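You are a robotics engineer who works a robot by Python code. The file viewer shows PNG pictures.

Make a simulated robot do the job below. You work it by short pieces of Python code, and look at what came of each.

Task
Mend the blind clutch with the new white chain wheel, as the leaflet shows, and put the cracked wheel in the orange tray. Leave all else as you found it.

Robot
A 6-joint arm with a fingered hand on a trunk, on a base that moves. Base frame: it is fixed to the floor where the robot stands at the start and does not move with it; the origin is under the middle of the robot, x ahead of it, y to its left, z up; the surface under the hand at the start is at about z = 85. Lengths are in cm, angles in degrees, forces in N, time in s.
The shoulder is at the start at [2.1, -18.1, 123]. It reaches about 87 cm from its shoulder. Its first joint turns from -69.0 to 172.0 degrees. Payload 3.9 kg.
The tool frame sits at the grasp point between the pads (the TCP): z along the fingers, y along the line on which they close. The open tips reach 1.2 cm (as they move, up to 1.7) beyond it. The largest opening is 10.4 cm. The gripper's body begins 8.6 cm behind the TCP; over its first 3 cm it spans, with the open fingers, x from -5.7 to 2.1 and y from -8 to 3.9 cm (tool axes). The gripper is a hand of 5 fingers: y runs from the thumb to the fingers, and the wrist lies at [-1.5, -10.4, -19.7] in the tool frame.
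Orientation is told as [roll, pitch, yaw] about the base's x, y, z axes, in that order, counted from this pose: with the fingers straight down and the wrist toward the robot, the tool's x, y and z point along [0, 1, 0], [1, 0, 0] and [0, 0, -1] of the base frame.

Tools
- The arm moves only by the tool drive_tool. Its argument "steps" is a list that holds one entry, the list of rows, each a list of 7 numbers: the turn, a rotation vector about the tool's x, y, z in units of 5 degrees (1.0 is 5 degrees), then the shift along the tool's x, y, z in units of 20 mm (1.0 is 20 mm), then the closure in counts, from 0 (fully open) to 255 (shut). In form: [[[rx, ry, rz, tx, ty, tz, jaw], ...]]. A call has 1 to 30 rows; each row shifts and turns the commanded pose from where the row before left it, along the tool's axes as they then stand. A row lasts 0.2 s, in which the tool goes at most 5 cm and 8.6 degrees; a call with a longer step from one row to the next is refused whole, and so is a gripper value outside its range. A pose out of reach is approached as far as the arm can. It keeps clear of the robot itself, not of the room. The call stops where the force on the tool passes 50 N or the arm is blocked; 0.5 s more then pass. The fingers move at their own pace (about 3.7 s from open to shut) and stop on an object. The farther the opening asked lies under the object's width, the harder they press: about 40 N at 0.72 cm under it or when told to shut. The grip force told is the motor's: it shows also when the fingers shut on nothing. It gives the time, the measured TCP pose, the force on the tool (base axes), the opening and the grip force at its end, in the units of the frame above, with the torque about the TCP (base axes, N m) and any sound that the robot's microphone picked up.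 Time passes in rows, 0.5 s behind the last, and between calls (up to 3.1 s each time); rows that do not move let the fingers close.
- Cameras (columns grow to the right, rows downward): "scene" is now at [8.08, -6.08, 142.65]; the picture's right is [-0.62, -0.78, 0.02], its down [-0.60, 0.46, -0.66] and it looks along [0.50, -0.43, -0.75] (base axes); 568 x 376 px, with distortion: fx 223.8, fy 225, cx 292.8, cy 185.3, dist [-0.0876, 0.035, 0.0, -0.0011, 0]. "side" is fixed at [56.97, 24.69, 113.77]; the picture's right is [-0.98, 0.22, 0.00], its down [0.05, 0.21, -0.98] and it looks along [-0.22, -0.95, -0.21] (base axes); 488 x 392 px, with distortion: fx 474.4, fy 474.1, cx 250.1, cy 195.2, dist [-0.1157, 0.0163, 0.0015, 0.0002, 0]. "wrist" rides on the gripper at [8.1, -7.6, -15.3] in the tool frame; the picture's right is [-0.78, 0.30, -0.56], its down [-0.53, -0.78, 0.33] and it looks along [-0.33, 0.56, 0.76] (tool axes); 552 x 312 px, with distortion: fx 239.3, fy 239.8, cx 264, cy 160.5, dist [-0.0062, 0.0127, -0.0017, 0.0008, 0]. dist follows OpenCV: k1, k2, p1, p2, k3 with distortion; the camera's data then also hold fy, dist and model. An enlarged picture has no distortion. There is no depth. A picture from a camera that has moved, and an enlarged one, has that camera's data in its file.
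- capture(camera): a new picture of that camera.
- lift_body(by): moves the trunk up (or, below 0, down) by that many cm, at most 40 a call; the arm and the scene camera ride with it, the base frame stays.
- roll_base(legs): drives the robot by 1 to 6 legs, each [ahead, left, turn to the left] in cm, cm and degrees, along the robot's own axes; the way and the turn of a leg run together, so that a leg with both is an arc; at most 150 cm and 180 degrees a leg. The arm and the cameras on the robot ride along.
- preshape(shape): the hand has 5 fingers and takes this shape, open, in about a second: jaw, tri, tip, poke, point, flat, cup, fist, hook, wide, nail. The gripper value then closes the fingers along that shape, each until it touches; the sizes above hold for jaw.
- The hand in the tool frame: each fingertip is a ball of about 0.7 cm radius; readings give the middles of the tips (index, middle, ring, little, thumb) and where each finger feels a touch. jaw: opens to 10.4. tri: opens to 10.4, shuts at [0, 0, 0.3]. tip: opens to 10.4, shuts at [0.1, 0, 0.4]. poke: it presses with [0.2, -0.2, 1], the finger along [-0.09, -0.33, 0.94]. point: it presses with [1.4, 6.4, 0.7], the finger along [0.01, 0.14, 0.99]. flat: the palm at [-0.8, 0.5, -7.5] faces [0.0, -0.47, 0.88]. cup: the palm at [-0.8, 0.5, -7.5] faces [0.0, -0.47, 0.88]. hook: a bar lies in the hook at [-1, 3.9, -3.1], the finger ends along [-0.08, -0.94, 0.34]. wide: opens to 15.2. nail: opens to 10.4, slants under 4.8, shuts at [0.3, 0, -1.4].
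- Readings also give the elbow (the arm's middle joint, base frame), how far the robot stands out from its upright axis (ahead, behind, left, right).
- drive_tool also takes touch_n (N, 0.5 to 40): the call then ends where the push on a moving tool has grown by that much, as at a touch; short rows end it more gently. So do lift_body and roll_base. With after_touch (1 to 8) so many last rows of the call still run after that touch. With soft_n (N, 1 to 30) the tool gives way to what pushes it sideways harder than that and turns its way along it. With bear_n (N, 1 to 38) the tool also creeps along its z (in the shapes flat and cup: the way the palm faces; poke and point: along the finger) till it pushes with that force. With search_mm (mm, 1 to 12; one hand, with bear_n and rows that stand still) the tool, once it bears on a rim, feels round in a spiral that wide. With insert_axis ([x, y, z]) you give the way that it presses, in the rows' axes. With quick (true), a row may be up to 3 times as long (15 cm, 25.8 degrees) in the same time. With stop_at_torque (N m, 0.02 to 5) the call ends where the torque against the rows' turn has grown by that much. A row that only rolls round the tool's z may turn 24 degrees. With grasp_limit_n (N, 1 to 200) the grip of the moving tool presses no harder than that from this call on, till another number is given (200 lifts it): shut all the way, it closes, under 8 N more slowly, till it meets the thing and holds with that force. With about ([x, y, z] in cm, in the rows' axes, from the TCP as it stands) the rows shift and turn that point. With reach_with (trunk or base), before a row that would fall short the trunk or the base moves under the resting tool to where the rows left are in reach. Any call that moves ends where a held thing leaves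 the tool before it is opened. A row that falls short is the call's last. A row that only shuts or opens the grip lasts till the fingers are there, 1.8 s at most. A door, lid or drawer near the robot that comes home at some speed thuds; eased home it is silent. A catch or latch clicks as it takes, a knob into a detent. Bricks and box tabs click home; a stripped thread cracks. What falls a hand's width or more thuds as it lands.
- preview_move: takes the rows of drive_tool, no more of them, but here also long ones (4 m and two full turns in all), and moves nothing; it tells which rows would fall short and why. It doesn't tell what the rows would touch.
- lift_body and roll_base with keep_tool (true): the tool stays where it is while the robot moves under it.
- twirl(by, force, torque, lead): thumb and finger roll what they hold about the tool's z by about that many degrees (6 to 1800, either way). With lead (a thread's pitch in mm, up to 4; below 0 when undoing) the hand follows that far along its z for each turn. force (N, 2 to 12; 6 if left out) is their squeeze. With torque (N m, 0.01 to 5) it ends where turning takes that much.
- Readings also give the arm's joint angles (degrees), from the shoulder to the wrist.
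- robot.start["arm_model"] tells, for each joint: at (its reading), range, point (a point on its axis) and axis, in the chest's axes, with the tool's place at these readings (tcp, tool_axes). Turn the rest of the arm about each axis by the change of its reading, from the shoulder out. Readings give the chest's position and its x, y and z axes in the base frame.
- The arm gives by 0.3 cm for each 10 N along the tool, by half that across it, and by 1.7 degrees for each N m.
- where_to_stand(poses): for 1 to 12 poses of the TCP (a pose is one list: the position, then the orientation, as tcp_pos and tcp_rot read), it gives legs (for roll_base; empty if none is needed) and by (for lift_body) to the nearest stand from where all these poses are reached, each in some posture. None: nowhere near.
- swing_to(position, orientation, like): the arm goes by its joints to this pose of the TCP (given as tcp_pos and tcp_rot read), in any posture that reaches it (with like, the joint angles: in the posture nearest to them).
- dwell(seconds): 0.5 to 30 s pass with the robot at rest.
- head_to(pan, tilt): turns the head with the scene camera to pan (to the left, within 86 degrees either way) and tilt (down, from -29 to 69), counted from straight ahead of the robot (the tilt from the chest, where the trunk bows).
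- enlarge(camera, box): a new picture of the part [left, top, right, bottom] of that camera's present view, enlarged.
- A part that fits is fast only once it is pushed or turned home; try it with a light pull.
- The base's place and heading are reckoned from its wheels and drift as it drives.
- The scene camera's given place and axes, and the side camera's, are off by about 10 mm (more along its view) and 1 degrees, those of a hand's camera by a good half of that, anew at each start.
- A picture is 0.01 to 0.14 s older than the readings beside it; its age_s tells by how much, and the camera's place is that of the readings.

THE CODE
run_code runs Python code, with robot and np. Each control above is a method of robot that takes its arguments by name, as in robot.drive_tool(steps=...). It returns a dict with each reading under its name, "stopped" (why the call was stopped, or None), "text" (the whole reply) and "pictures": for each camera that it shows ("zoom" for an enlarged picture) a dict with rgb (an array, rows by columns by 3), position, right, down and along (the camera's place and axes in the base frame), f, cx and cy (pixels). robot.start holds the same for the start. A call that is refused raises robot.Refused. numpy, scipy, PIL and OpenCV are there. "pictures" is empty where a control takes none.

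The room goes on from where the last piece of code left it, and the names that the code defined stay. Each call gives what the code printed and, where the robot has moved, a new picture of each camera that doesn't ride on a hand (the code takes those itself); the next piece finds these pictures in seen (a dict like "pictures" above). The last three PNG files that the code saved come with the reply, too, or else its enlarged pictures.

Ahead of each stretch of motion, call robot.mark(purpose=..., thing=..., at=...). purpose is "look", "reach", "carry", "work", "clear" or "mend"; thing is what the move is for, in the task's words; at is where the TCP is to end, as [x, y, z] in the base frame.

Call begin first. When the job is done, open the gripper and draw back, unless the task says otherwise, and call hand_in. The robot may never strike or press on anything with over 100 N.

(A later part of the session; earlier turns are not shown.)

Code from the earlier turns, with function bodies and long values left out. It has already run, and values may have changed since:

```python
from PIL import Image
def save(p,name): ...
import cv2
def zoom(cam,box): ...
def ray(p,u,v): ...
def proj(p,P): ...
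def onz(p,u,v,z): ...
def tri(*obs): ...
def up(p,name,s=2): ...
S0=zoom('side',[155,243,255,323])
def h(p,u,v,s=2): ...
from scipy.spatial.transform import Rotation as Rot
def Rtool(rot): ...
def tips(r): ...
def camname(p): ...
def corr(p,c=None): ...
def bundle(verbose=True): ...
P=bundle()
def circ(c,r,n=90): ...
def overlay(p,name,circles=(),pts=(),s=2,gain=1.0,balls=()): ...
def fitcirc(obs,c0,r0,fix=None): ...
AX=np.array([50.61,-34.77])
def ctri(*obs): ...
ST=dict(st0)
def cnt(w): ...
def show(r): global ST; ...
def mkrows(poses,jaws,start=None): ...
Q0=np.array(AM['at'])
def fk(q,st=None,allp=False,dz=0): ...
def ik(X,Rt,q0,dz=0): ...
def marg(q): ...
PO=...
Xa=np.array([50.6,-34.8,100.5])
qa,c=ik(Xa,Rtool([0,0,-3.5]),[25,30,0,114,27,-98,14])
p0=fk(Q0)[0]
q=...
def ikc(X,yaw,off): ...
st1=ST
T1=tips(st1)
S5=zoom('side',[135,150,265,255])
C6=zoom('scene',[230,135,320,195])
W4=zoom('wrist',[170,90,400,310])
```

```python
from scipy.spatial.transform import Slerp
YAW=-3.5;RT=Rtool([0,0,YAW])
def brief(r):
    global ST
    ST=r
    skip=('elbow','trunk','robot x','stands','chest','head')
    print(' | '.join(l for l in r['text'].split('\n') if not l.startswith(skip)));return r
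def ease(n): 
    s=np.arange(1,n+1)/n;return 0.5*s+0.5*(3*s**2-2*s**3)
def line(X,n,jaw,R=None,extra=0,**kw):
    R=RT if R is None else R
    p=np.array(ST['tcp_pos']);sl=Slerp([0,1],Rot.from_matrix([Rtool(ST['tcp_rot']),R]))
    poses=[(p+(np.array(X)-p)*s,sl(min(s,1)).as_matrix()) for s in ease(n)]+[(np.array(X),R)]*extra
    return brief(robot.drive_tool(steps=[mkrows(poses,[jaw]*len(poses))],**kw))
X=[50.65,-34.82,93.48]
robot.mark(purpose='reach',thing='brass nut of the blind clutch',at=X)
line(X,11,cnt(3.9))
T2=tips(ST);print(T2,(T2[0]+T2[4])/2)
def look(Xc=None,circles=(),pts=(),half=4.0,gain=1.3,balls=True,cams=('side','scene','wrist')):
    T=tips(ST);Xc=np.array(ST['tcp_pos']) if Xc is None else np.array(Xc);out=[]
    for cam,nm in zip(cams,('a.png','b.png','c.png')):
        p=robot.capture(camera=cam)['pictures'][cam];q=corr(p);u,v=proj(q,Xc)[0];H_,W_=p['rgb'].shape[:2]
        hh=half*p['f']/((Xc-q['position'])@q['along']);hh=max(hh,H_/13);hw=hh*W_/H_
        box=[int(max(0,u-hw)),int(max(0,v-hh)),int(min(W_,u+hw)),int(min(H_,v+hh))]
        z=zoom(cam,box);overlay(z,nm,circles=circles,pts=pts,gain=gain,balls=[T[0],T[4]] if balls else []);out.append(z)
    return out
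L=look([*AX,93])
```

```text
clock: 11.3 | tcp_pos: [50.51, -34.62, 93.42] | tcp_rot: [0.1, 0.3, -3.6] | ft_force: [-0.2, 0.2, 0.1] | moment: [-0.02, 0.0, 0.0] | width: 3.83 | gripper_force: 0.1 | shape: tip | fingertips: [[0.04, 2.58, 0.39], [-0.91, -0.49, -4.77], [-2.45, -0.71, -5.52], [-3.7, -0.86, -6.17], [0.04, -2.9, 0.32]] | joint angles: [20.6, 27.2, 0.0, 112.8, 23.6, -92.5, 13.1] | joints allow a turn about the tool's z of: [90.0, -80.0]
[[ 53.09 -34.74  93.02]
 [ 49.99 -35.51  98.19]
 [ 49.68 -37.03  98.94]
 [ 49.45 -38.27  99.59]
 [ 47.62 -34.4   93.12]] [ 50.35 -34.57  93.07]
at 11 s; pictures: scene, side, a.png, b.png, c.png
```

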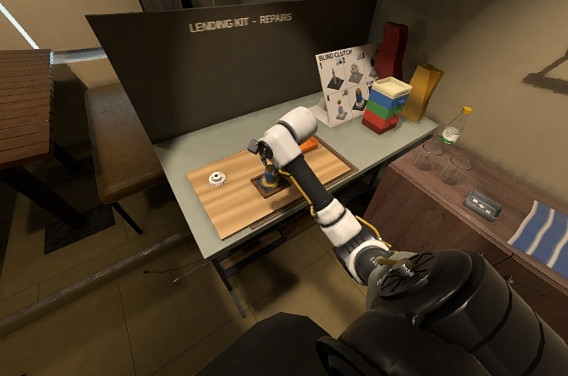

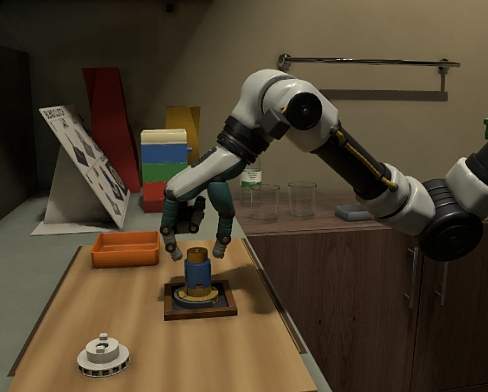

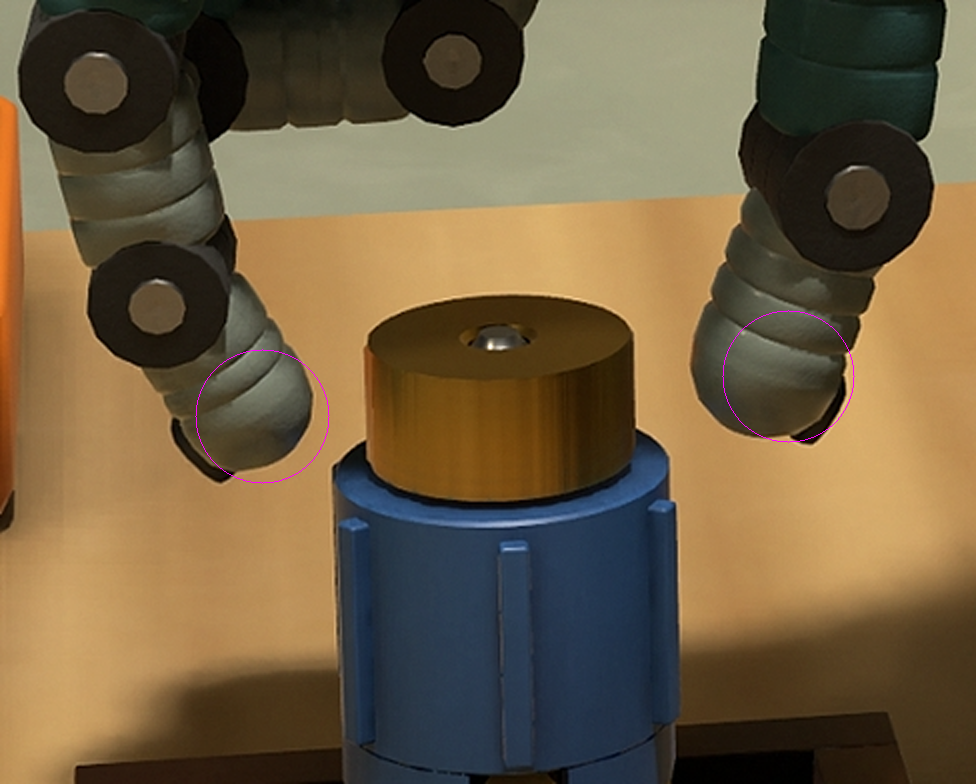

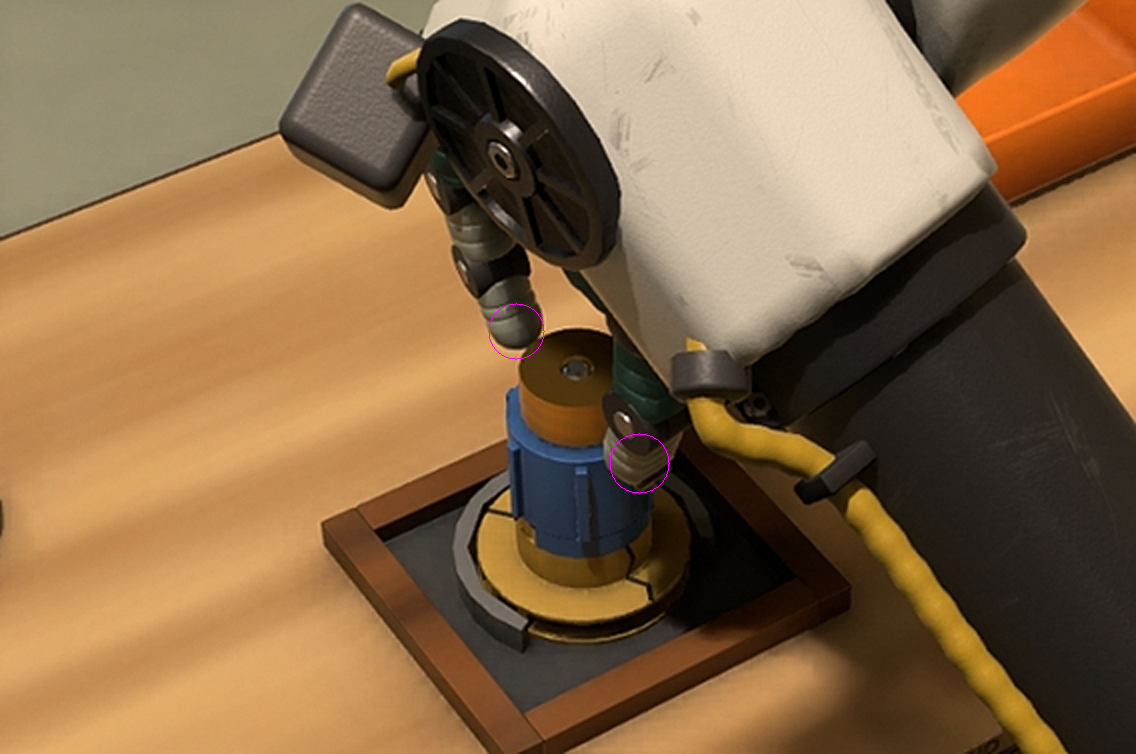

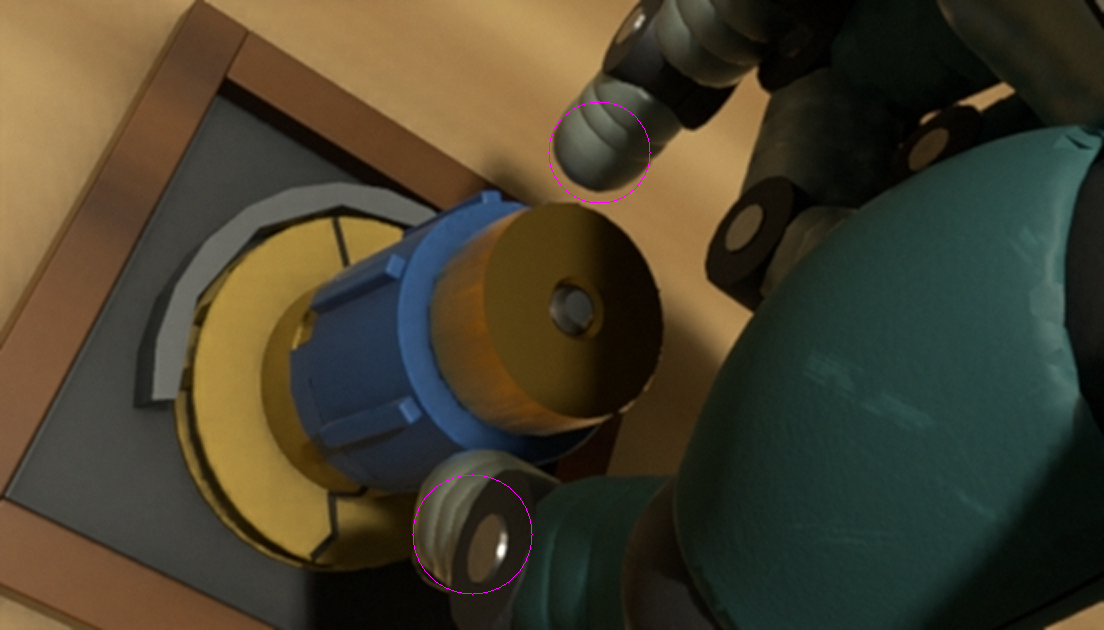

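```python
I,e1=ctri(h(L[0],254,408),h(L[1],516,323),h(L[2],600,144));Th,e2=ctri(h(L[0],760,370),h(L[2],478,510));N,e3=ctri(h(L[0],499,337),h(L[1],575,367),h(L[2],576,308))
def intool(X,st=None): st=st or ST;return Rtool(st['tcp_rot']).T@(np.array(X)-st['tcp_pos'])
print(I,e1,Th,e2,N,e3);print(intool(I),intool(Th),intool(N))
Lnut0=L;st_nut0=ST
```

```text
[ 53.17 -34.74  93.13] [0.01420401636741481, 0.08492700990547464, 0.07328263764549942] [ 47.9  -34.35  93.21] [0.030308589195346163, 0.030308589195353636] [ 50.59 -34.71  93.68] [0.027870243437752282, 0.052173850292791014, 0.07359671408134282]
[0.05 2.67 0.28] [ 0.1  -2.62  0.23] [-0.08  0.08 -0.26]
at 11 s; pictures: none, as the robot has not moved
```

```python
p=zoom('scene',[312,40,392,128]);overlay(p,'a.png',gain=1.6)
p=zoom('scene',[320,62,356,90]);overlay(p,'b.png',gain=1.6)
```

```text
at 11 s; pictures: a.png, b.png
```

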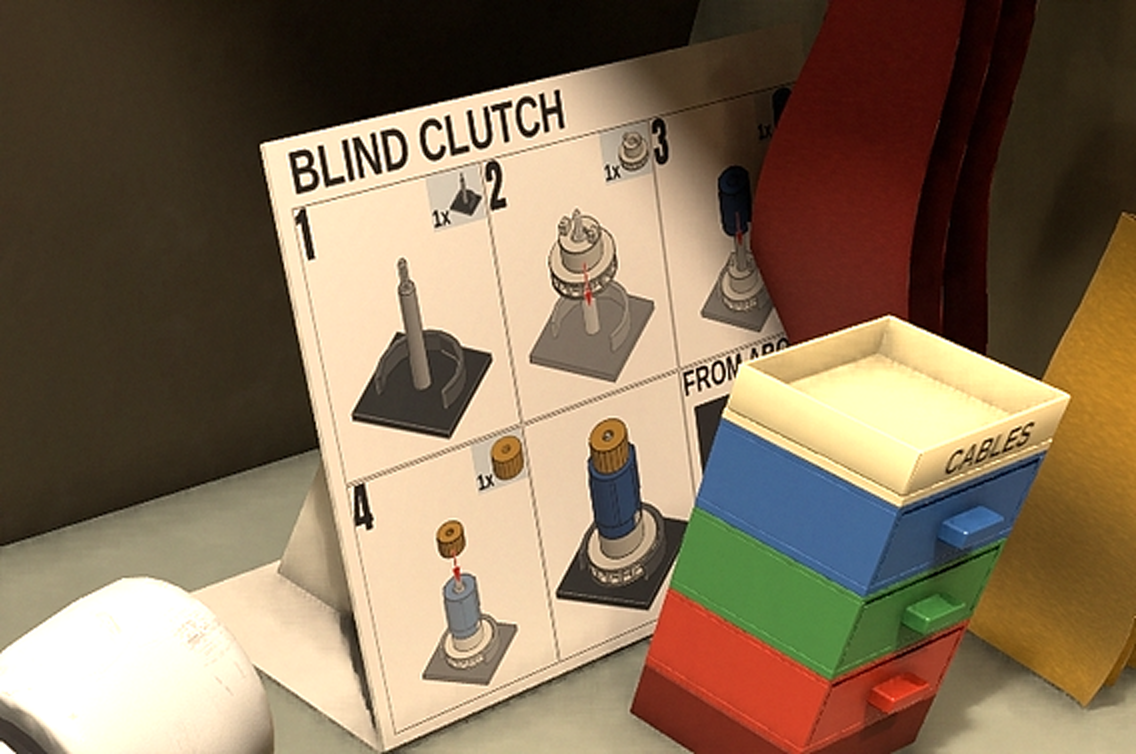

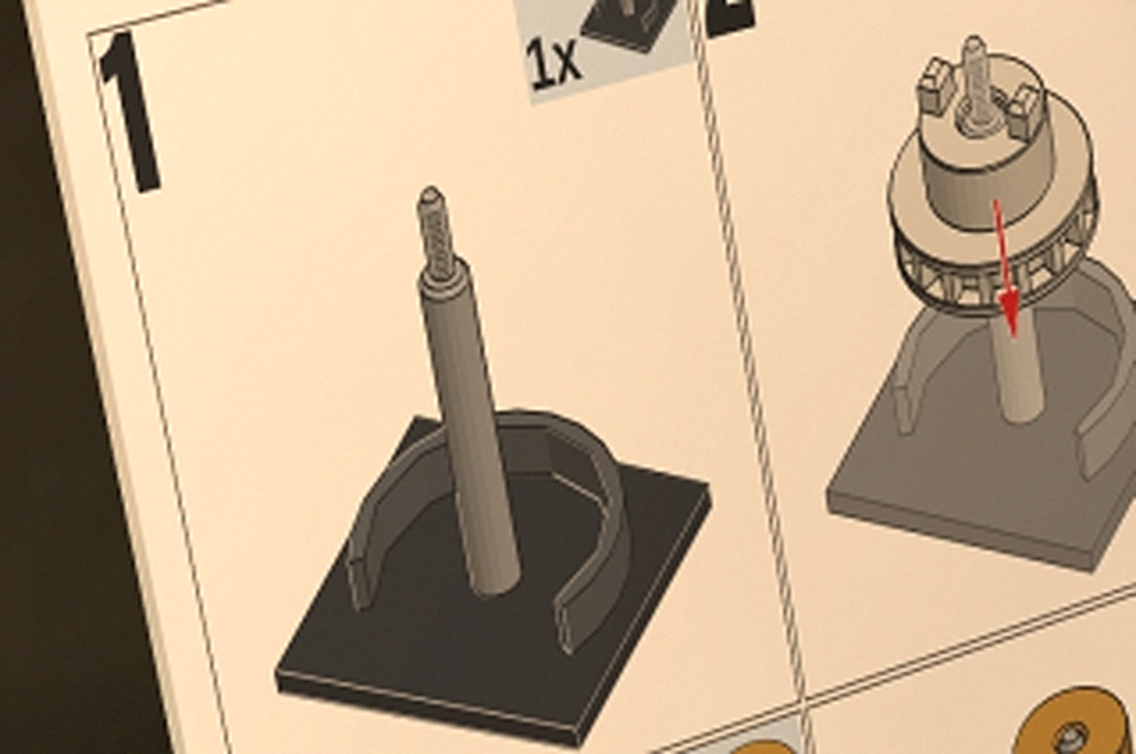

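```python
def rel(d,jaw,n=1,rv=(0,0,0),extra=0,**kw):
    # shift in base axes (cm) and turn in base axes (deg) from the commanded pose
    R=Rtool(ST['tcp_rot']);t=R.T@np.array(d,float)/2;w=R.T@np.array(rv,float)/5
    ds=np.diff(np.r_[0,ease(n)])
    rows=[[float(v) for v in (*(w*s),*(t*s),jaw)] for s in ds]+[[0,0,0,0,0,0,float(jaw)]]*extra
    return brief(robot.drive_tool(steps=[rows],**kw))
robot.mark(purpose='reach',thing='brass nut of the blind clutch',at=[50.57,-34.78,93.42])
rel([0.05,-0.15,0],cnt(3.9),rv=(-0.15,-0.25,0))
robot.mark(purpose='work',thing='brass nut of the blind clutch',at=[50.57,-34.78,93.6])
brief(robot.twirl(by=-360,force=8,lead=-1.5))
L=look([*AX,93],balls=False,circles=[([*AX,93.68],1.38)])
```

```text
clock: 12.0 | tcp_pos: [50.64, -34.88, 93.48] | tcp_rot: [0.0, 0.0, -3.7] | ft_force: [0.4, 0.2, 0.2] | moment: [0.04, -0.01, -0.01] | width: 3.83 | gripper_force: 0.1 | shape: tip | fingertips: [[0.04, 2.58, 0.39], [-0.91, -0.49, -4.77], [-2.45, -0.71, -5.52], [-3.7, -0.86, -6.17], [0.04, -2.9, 0.32]] | joint angles: [20.4, 27.5, 0.0, 112.9, 23.6, -92.0, 13.0] | joints allow a turn about the tool's z of: [90.0, -80.0]
clock: 27.7 | tcp_pos: [50.13, -34.28, 94.36] | tcp_rot: [0.3, -0.3, 56.5] | ft_force: [-0.6, 1.4, 0.2] | moment: [0.03, 0.02, 0.0] | width: 0.09 | gripper_force: 8.4 | shape: tip | fingertips: [[0.24, 0.28, 0.28], [-0.91, -0.42, -5.02], [-2.55, -0.68, -5.74], [-3.6, -0.82, -6.53], [-0.05, -0.71, 0.16]] | joint angles: [30.6, 38.9, 0.0, 97.5, 70.1, -97.4, -40.4] | fingers rolled: -120.0 | strokes: 3 | stopped: the grip shut on nothing
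at 28 s; pictures: scene, side, a.png, b.png, c.png
```

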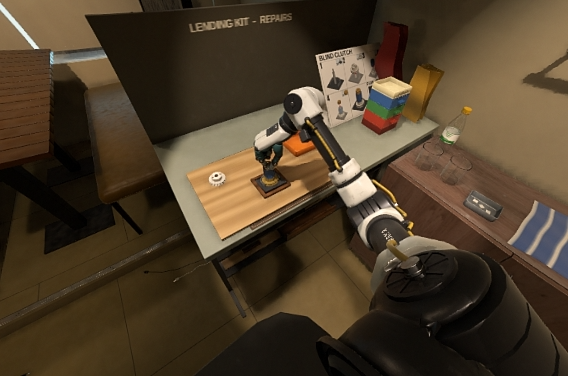

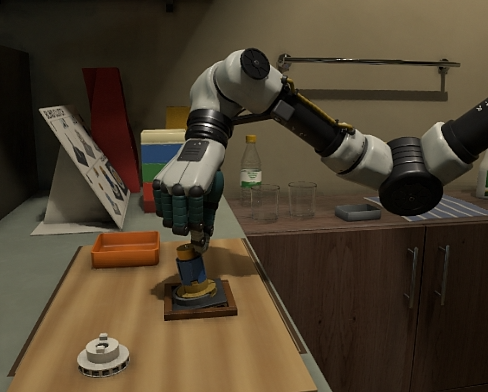

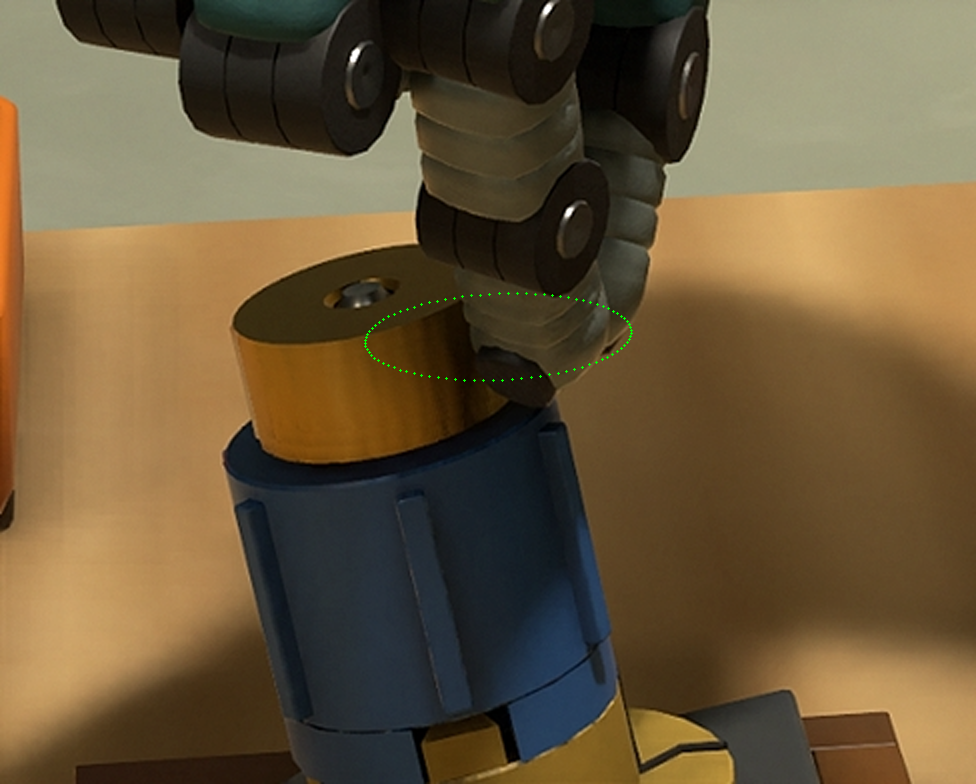

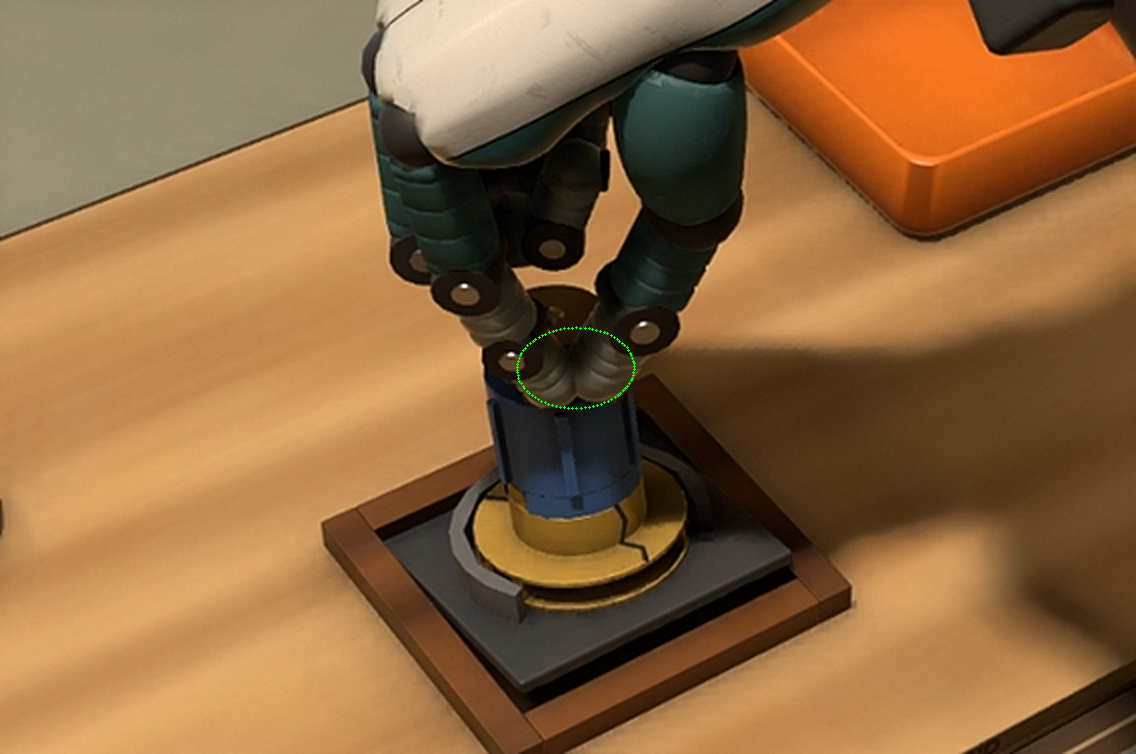

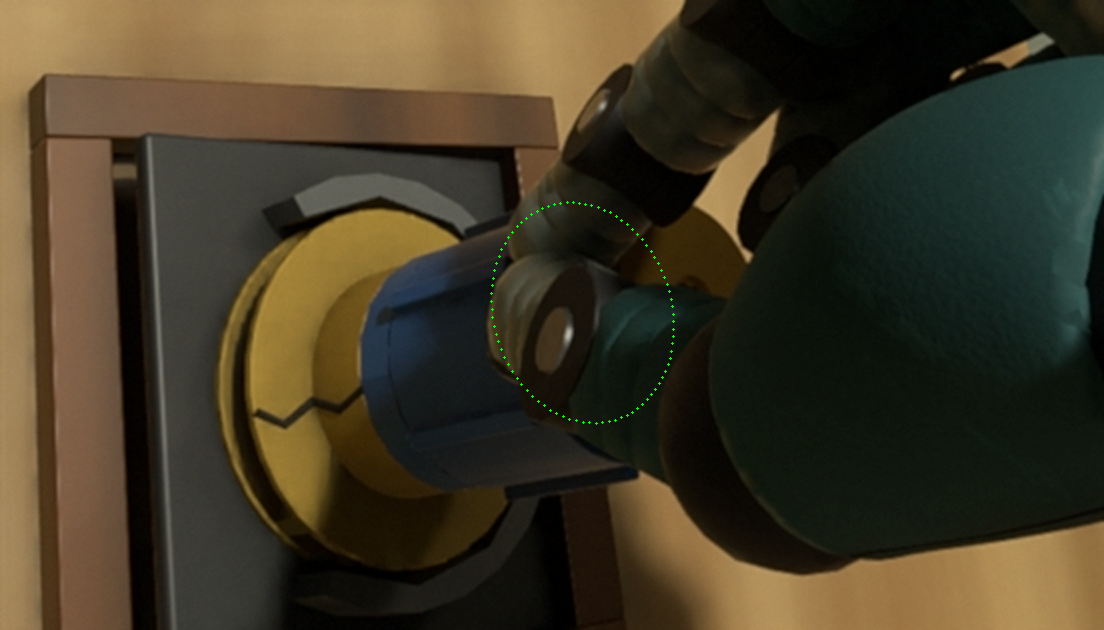

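```python
robot.mark(purpose='mend',thing='blind clutch',at=[50.13,-34.28,94.36])
rows=[[0,0,0,0,0,0,cnt(w)] for w in np.linspace(0.6,4.4,10)]
brief(robot.drive_tool(steps=[rows]))
L=look([*AX,90.5],half=6,balls=False,circles=[([*AX,93.68],1.38)],pts=[P[k] for k in ('f1','f2','f3','f4')])
```

```text
clock: 31.1 | tcp_pos: [50.16, -34.33, 94.34] | tcp_rot: [0.2, -0.4, 56.3] | ft_force: [-0.7, -0.4, 0.9] | mean force: [-0.61, 0.34, -0.07] | moment: [0.0, 0.02, -0.01] | width: 4.33 | gripper_force: 0.0 | shape: tip | fingertips: [[0.0, 2.95, 0.45], [-0.92, -0.43, -4.66], [-2.51, -0.66, -5.48], [-3.61, -0.88, -6.17], [0.03, -3.06, 0.31]] | joint angles: [30.6, 38.9, 0.0, 97.5, 70.0, -97.4, -40.4] | joints allow a turn about the tool's z of: [140.0, -20.0]
at 31 s; pictures: scene, side, a.png, b.png, c.png
```

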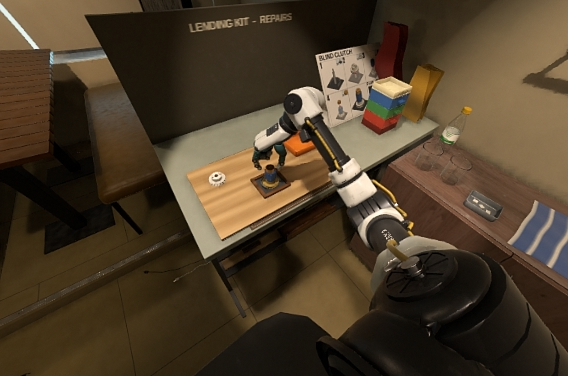

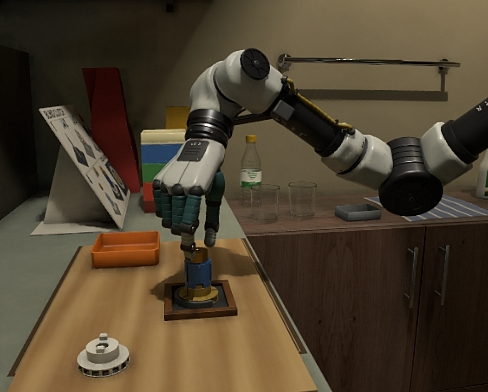

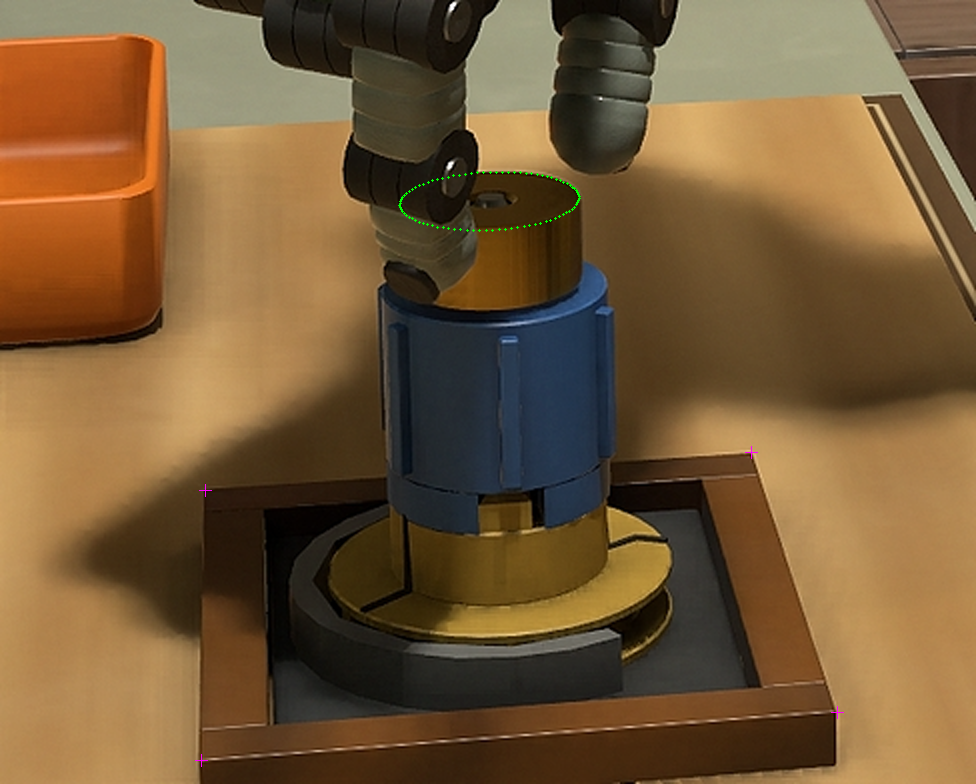

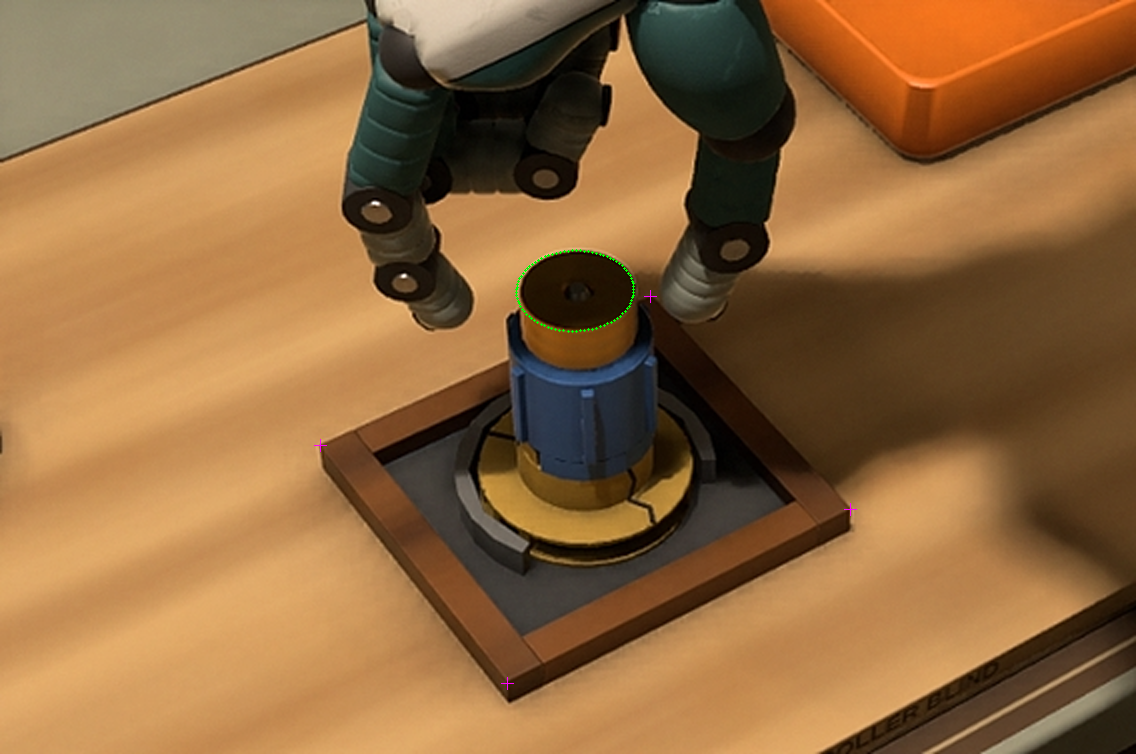

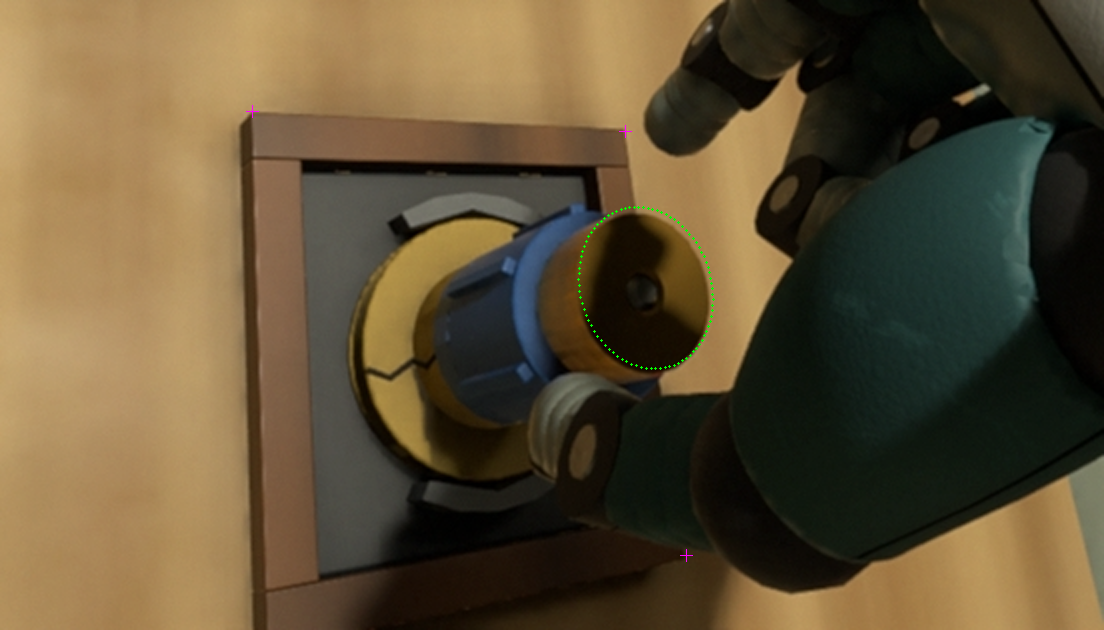

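```python
SB=[155,243,255,323]
Sx=zoom('side',SB)
def crop(p,b,s=6,g=1.5): return cv2.resize(np.clip(p['rgb'][b[1]:b[3],b[0]:b[2]]*g,0,255).astype(np.uint8),None,fx=s,fy=s,interpolation=cv2.INTER_CUBIC)
Image.fromarray(np.hstack([crop(S0,[170,5,290,125]),crop(Sx,[170,5,290,125])])).save('a.png')
def edges(p,u0,u1,v0,v1):
    g=p['rgb'][v0:v1,u0:u1].astype(float).sum(2).mean(1);d=np.abs(np.diff(g));i=d.argmax();w=d[max(i-1,0):i+2];return round(v0+0.5+(np.arange(max(i-1,0),max(i-1,0)+len(w))*w).sum()/w.sum(),2)
for p in (S0,Sx): print(edges(p,205,220,5,27),edges(p,215,225,44,60),edges(p,212,222,88,100))
for yaw in range(-120,91,15):
    if yaw==-120: q=np.array([20,20,0,110,-60,-90,90])
    q,c=ik(np.array([*AX,93.5]),Rtool([0,0,yaw]),q);print(yaw,q,round(c,3),round(marg(q)),fk(q,allp=True)[2][2])
```

```text
19.48 51.46 96.7
18.44 50.12 96.37
-120 [  45.51    2.57    0.     68.96  -37.87 -124.81   99.25] 0.0 -10 [ 26.91 -19.65 100.9 ]
-105 [  41.01    2.06    0.     77.14  -39.95 -118.88   84.61] 0.0 -4 [ 25.11 -19.35  99.01]
-90 [  36.76    2.22    0.     85.09  -38.75 -113.01   71.03] 0.0 2 [ 23.27 -19.44  97.37]
-75 [  32.87    3.32    0.     92.53  -34.28 -107.82   58.35] 0.0 7 [ 21.47 -20.08  96.03]
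-60 [  29.41    5.67    0.     99.2   -26.6  -103.7    46.65] 0.0 11 [ 19.76 -21.44  95.  ]
-45 [  26.37    9.58    0.    104.86  -15.92 -100.63   36.28] 0.0 14 [ 18.12 -23.67  94.38]
-30 [ 23.7   15.19   0.   109.19  -2.67 -97.91  27.44] 0.0 17 [ 16.52 -26.83  94.31]
-15 [ 21.47  22.18   0.   111.75  12.29 -94.5   19.51] 0.0 21 [ 14.97 -30.66  94.99]
0 [ 20.11  29.5    0.   112.14  27.69 -90.23  10.67] 0.0 25 [ 13.74 -34.46  96.45]
15 [ 20.32  35.48   0.   110.17  42.28 -86.81  -0.9 ] 0.0 28 [ 13.27 -37.38  98.26]
30 [ 22.62  38.83   0.   106.    54.94 -86.75 -15.36] 0.0 28 [ 13.85 -38.92  99.82]
45 [ 26.89  39.3    0.    99.96  64.35 -91.11 -31.15] 0.0 24 [ 15.47 -39.13 100.91]
60 [ 32.49  37.56   0.    92.55  69.67 -98.97 -46.76] 0.0 16 [ 17.87 -38.34 101.78]
75 [  38.71   34.48    0.     84.3    70.86 -108.57  -61.85] 0.0 6 [ 20.69 -36.9  102.77]
90 [  45.01   30.71    0.     75.55   68.21 -118.33  -77.01] 0.0 -3 [ 23.6  -35.07 104.06]
at 31 s; pictures: a.png
```

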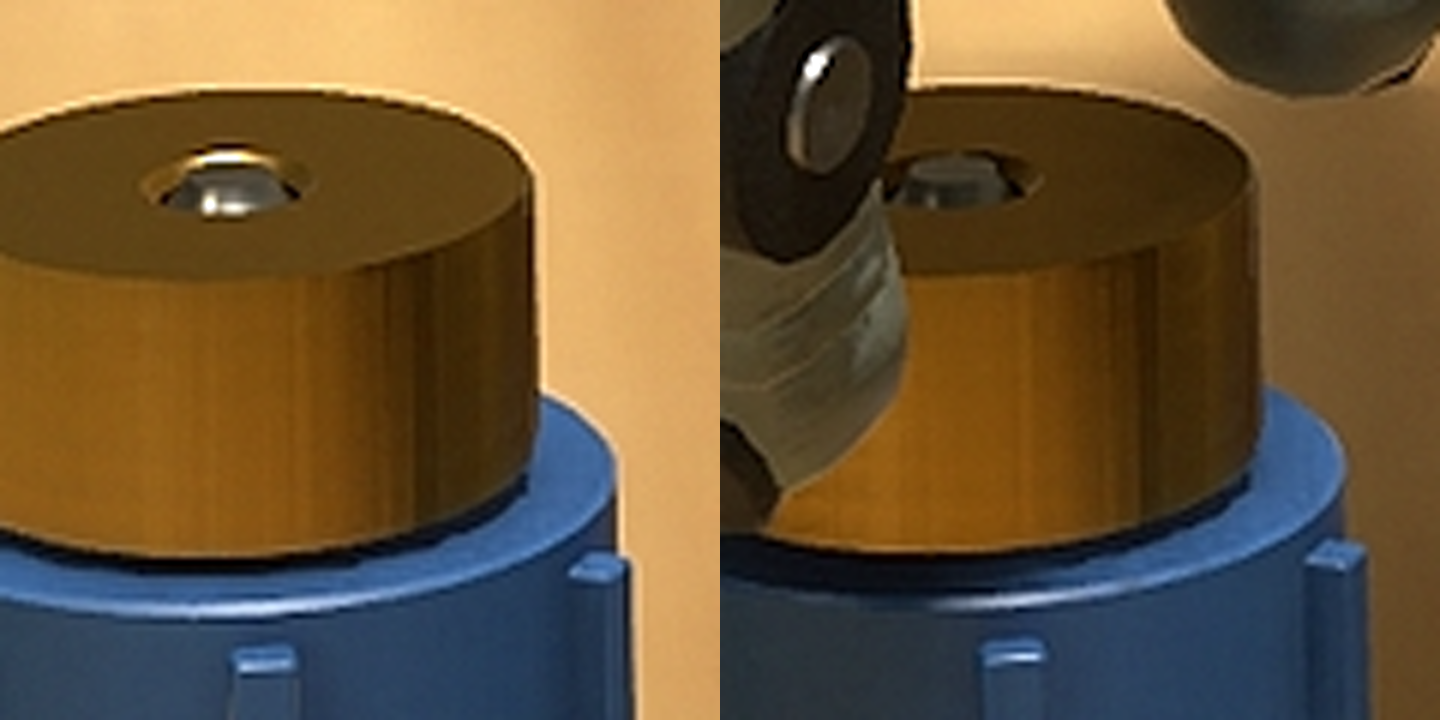

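```python
AX=np.array([50.58,-34.82])
robot.mark(purpose='reach',thing='brass nut of the blind clutch',at=[*AX,96.0])
p=np.array(ST['tcp_pos']);n=17;sl=Slerp([0,1],Rot.from_matrix([Rtool(ST['tcp_rot']),Rtool([0,0,-75])]))
poses=[(p+(np.array([*AX,96.0])-p)*min(1,1.6*s),sl(s).as_matrix()) for s in np.arange(1,n+1)/n]
brief(robot.drive_tool(steps=[mkrows(poses,[0]*n)]))
brief(robot.preshape(shape='tri'))
```

```text
clock: 34.9 | tcp_pos: [50.52, -34.68, 96.1] | tcp_rot: [-0.2, 0.0, -74.8] | ft_force: [-0.2, 0.6, -0.8] | moment: [-0.02, -0.01, -0.01] | width: 9.76 | gripper_force: 0.1 | shape: tip | fingertips: [[0.03, 5.75, 0.28], [-0.92, -0.43, -4.66], [-2.51, -0.66, -5.48], [-3.61, -0.88, -6.17], [-0.03, -5.89, 0.2]] | joint angles: [35.5, 3.2, 0.0, 94.2, -35.4, -111.2, 55.3] | joints allow a turn about the tool's z of: [10.0, -150.0]
clock: 35.8 | tcp_pos: [50.5, -34.7, 96.13] | tcp_rot: [-0.2, 0.0, -74.5] | ft_force: [-1.7, 0.3, -0.5] | moment: [0.0, 0.03, 0.04] | width: 9.47 | gripper_force: 0.0 | shape: tri | fingertips: [[0.84, 5.47, 0.38], [-0.81, 5.14, 0.48], [-2.51, -0.66, -5.48], [-3.61, -0.88, -6.17], [-0.03, -5.89, 0.2]] | joint angles: [35.5, 3.2, 0.0, 94.2, -35.3, -111.2, 55.2]
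at 36 s; pictures: scene, side
```

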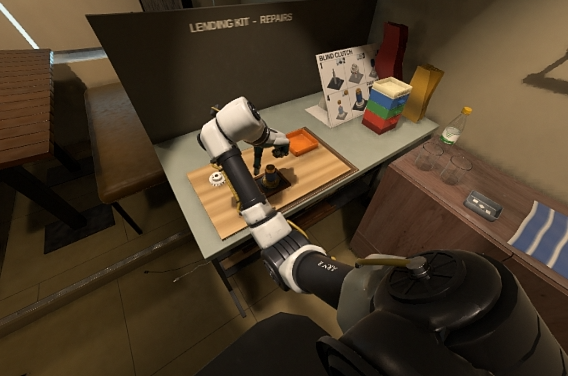

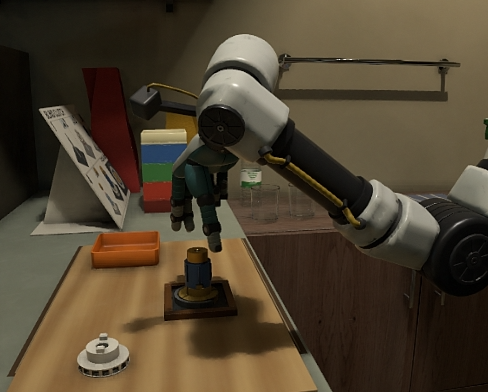

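```python
X=np.array([*AX,93.5])-Rtool([0,0,-75])@[0,0.06,0]
robot.mark(purpose='reach',thing='brass nut of the blind clutch',at=[float(v) for v in X])
line(X,10,cnt(3.7),R=Rtool([0,0,-75]))
L=look([*AX,93],half=3.5,circles=[([*AX,93.68],1.38)])
```

```text
clock: 38.5 | tcp_pos: [50.69, -34.76, 93.52] | tcp_rot: [0.1, -0.1, -75.2] | ft_force: [-0.8, -0.5, -0.2] | moment: [0.03, 0.01, 0.01] | width: 3.84 | gripper_force: 0.0 | shape: tri | fingertips: [[0.93, 2.53, 0.47], [-0.87, 2.67, 0.46], [-2.51, -0.66, -5.48], [-3.68, -0.77, -6.2], [-0.02, -2.89, 0.27]] | joint angles: [32.9, 3.1, 0.0, 92.9, -34.8, -108.1, 58.3] | joints allow a turn about the tool's z of: [20.0, -160.0]
at 38 s; pictures: scene, side, a.png, b.png, c.png
```

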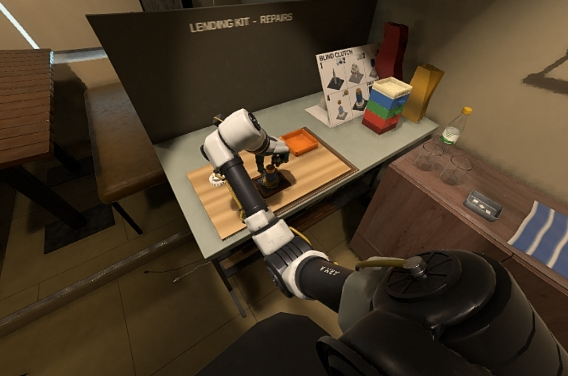

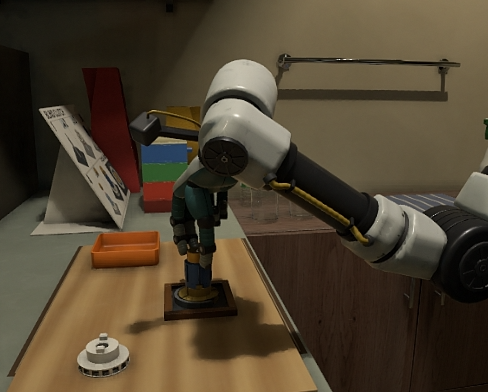

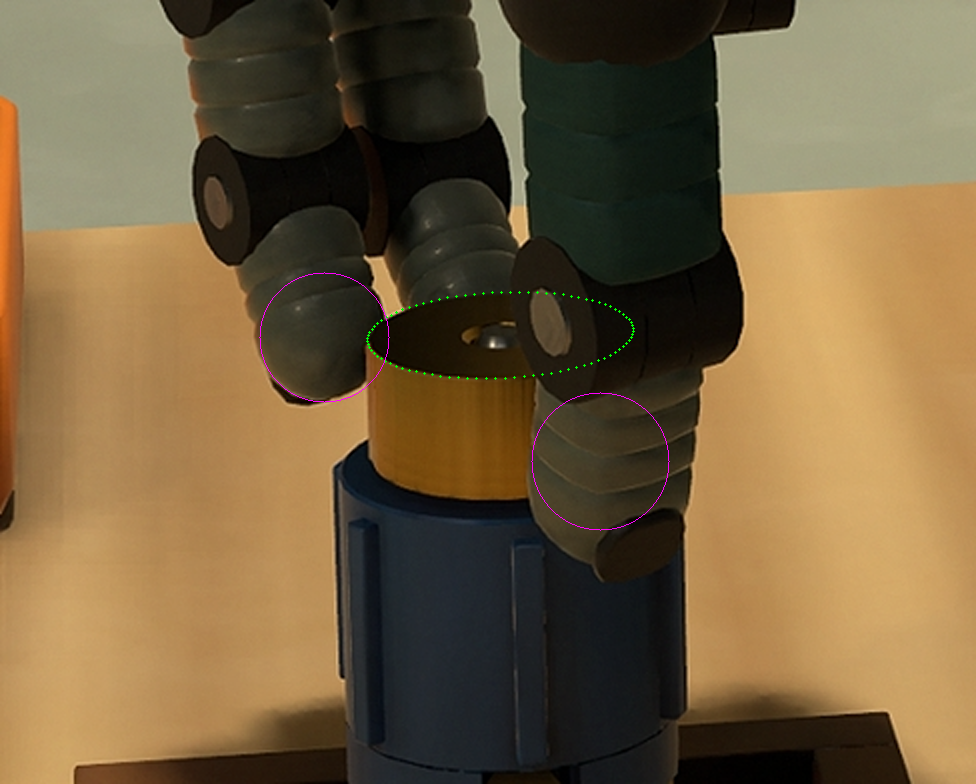

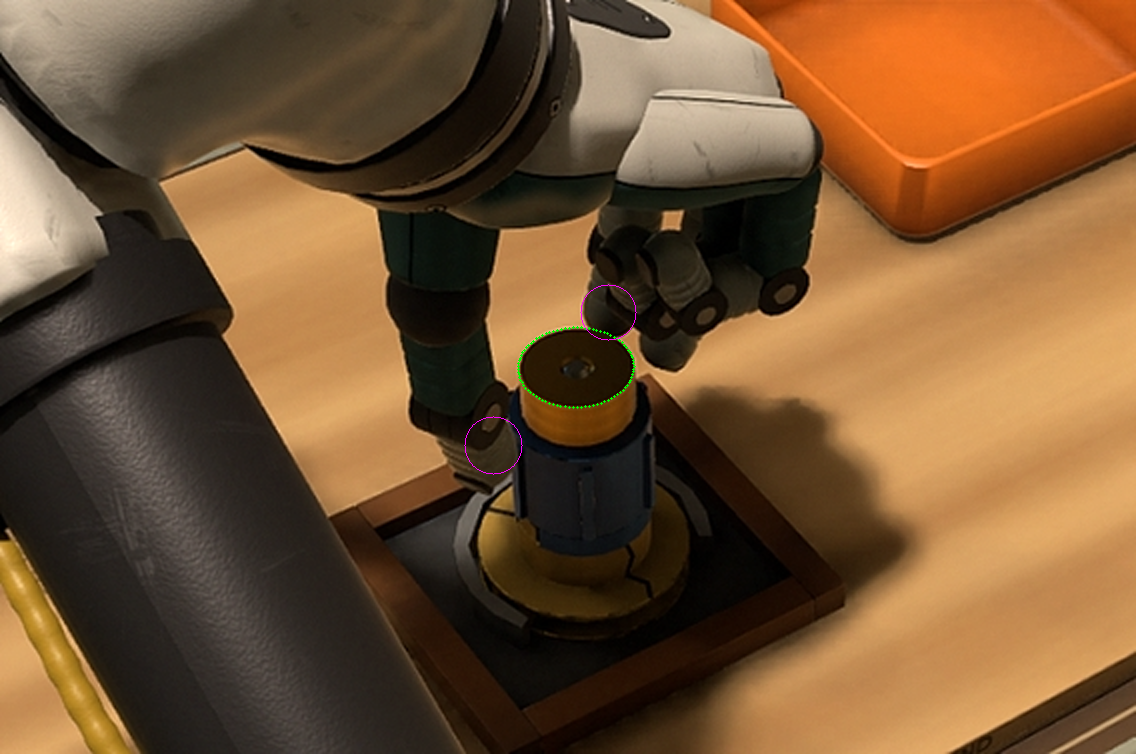

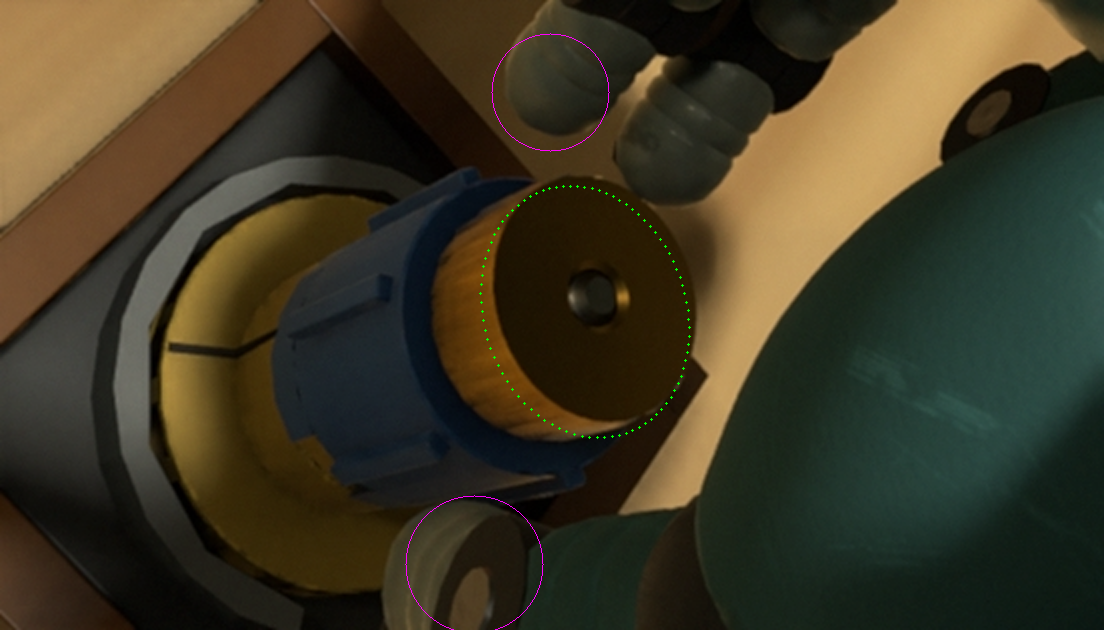

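```python
from scipy.ndimage import map_coordinates,gaussian_filter
from scipy.optimize import minimize
def autocirc(p,c0,r,fixz=False,arc=None,search=0.4):
    q=corr(p);im=p['rgb'].astype(float)
    def score(c,G):
        uv=proj(q,circ(c,r,181)[:-1]);t=np.roll(uv,-1,0)-np.roll(uv,1,0);nn=np.c_[t[:,1],-t[:,0]];nn/=np.linalg.norm(nn,axis=1)[:,None]
        a=uv+nn*1.0;b=uv-nn*1.0
        d=np.sqrt(sum((map_coordinates(g,a.T[::-1],order=1,mode='nearest')-map_coordinates(g,b.T[::-1],order=1,mode='nearest'))**2 for g in G))
        return -np.sqrt(d).mean()
    G=[gaussian_filter(np.sqrt(im[...,k]+4),1.0) for k in range(3)]
    c0=np.array(c0,float);g=np.arange(-search,search+.01,0.05)
    cand=sorted([(score(c0+[a,b,0],G),a,b) for a in g for b in g])[:3];best=None
    for _,a,b in cand:
        c=c0+[a,b,0];d=c-q['position'];d/=np.linalg.norm(d)
        if fixz: f=lambda x:c+[x[0],x[1],0];n=2
        else: f=lambda x:c+[x[0],x[1],0]+d*x[2]*8;n=3
        s=minimize(lambda x:score(f(x),G),np.zeros(n),method='Nelder-Mead',options=dict(initial_simplex=np.r_[np.zeros((1,n)),np.eye(n)*0.03],xatol=1e-3,fatol=1e-4))
        if best is None or s.fun<best[0]: best=(s.fun,f(s.x))
    return best[1]
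for LL,st in ((Lnut0,st_nut0),(L,ST)):
    for fz in (True,False):
        c=autocirc(LL[2],[*AX,93.68],1.39,fixz=fz);print(fz,c,intool(c,st))
    print('side',autocirc(LL[0],[*AX,93.68],1.39,fixz=True),'scene',autocirc(LL[1],[*AX,93.68],1.39,fixz=True))
print(ctri(h(L[0],548,322),h(L[1],491,415),h(L[2],472,600)),ctri(h(Lnut0[0],857,197),h(Lnut0[1],622,421),h(Lnut0[2],487,548)))
```

```text
True [ 50.47 -34.6   93.68] [ 0.02 -0.05 -0.26]
False [ 50.76 -34.91  93.19] [-0.27  0.27  0.22]
side [ 50.61 -34.73  93.68] scene [ 50.58 -34.79  93.68]
True [ 50.54 -35.03  93.68] [-0.21  0.23 -0.16]
False [ 50.42 -35.28  93.29] [-0.39  0.43  0.23]
side [ 50.54 -34.81  93.68] scene [ 50.56 -34.83  93.68]
(array([ 50.16, -31.65,  94.48]), [0.4550720677336, 0.4365665806839868, 0.449736124997079]) (array([ 47.  , -33.51,  95.34]), [0.03337017760381626, 0.10841581444484046, 0.09618660510782777])
at 38 s; pictures: none, as the robot has not moved
```

```python
robot.mark(purpose='reach',thing='brass nut of the blind clutch',at=[50.56,-34.9,93.55])
rows=[[0,0,0,-0.17/2,0.15/2,-0.05/2,cnt(3.4)],[0,0,0,0,0,0,255],[0,0,0,0,0,0,255]]
brief(robot.drive_tool(steps=[rows],grasp_limit_n=25))
L=look([*AX,92],half=4.5,circles=[([*AX,93.68],1.38)],balls=False)
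def nutpos(L,z):
    c=autocirc(L[2],[*AX,z],1.39,fixz=True);print('side',autocirc(L[0],[*AX,z],1.39,fixz=True),'scene',autocirc(L[1],[*AX,z],1.39,fixz=True),'wrist',c,intool(c))
nutpos(L,93.68)
```

```text
clock: 40.4 | tcp_pos: [50.44, -35.02, 93.39] | tcp_rot: [0.0, -0.1, -75.2] | ft_force: [0.3, 0.9, -0.5] | mean force: [-0.04, 0.44, -0.09] | moment: [0.01, 0.0, -0.02] | width: 1.64 | gripper_force: 25.3 | shape: tri | fingertips: [[0.81, 1.4, 0.43], [-0.87, 1.29, 0.36], [-2.49, -0.79, -6.16], [-3.52, -0.83, -6.68], [-0.04, -1.96, 0.2]] | touch: [[0.63, 0.98, 0.35], [-0.57, 0.95, 0.57], -, -, [-0.01, -1.64, 0.29]] | joint angles: [32.7, 3.4, 0.0, 93.1, -34.5, -108.1, 58.3] | joints allow a turn about the tool's z of: [20.0, -160.0]
side [ 50.53 -34.77  93.68] scene [ 50.61 -34.7   93.68] wrist [ 50.62 -34.76  93.68] [ 0.24 -0.21 -0.29]
at 40 s; pictures: scene, side, a.png, b.png, c.png
```

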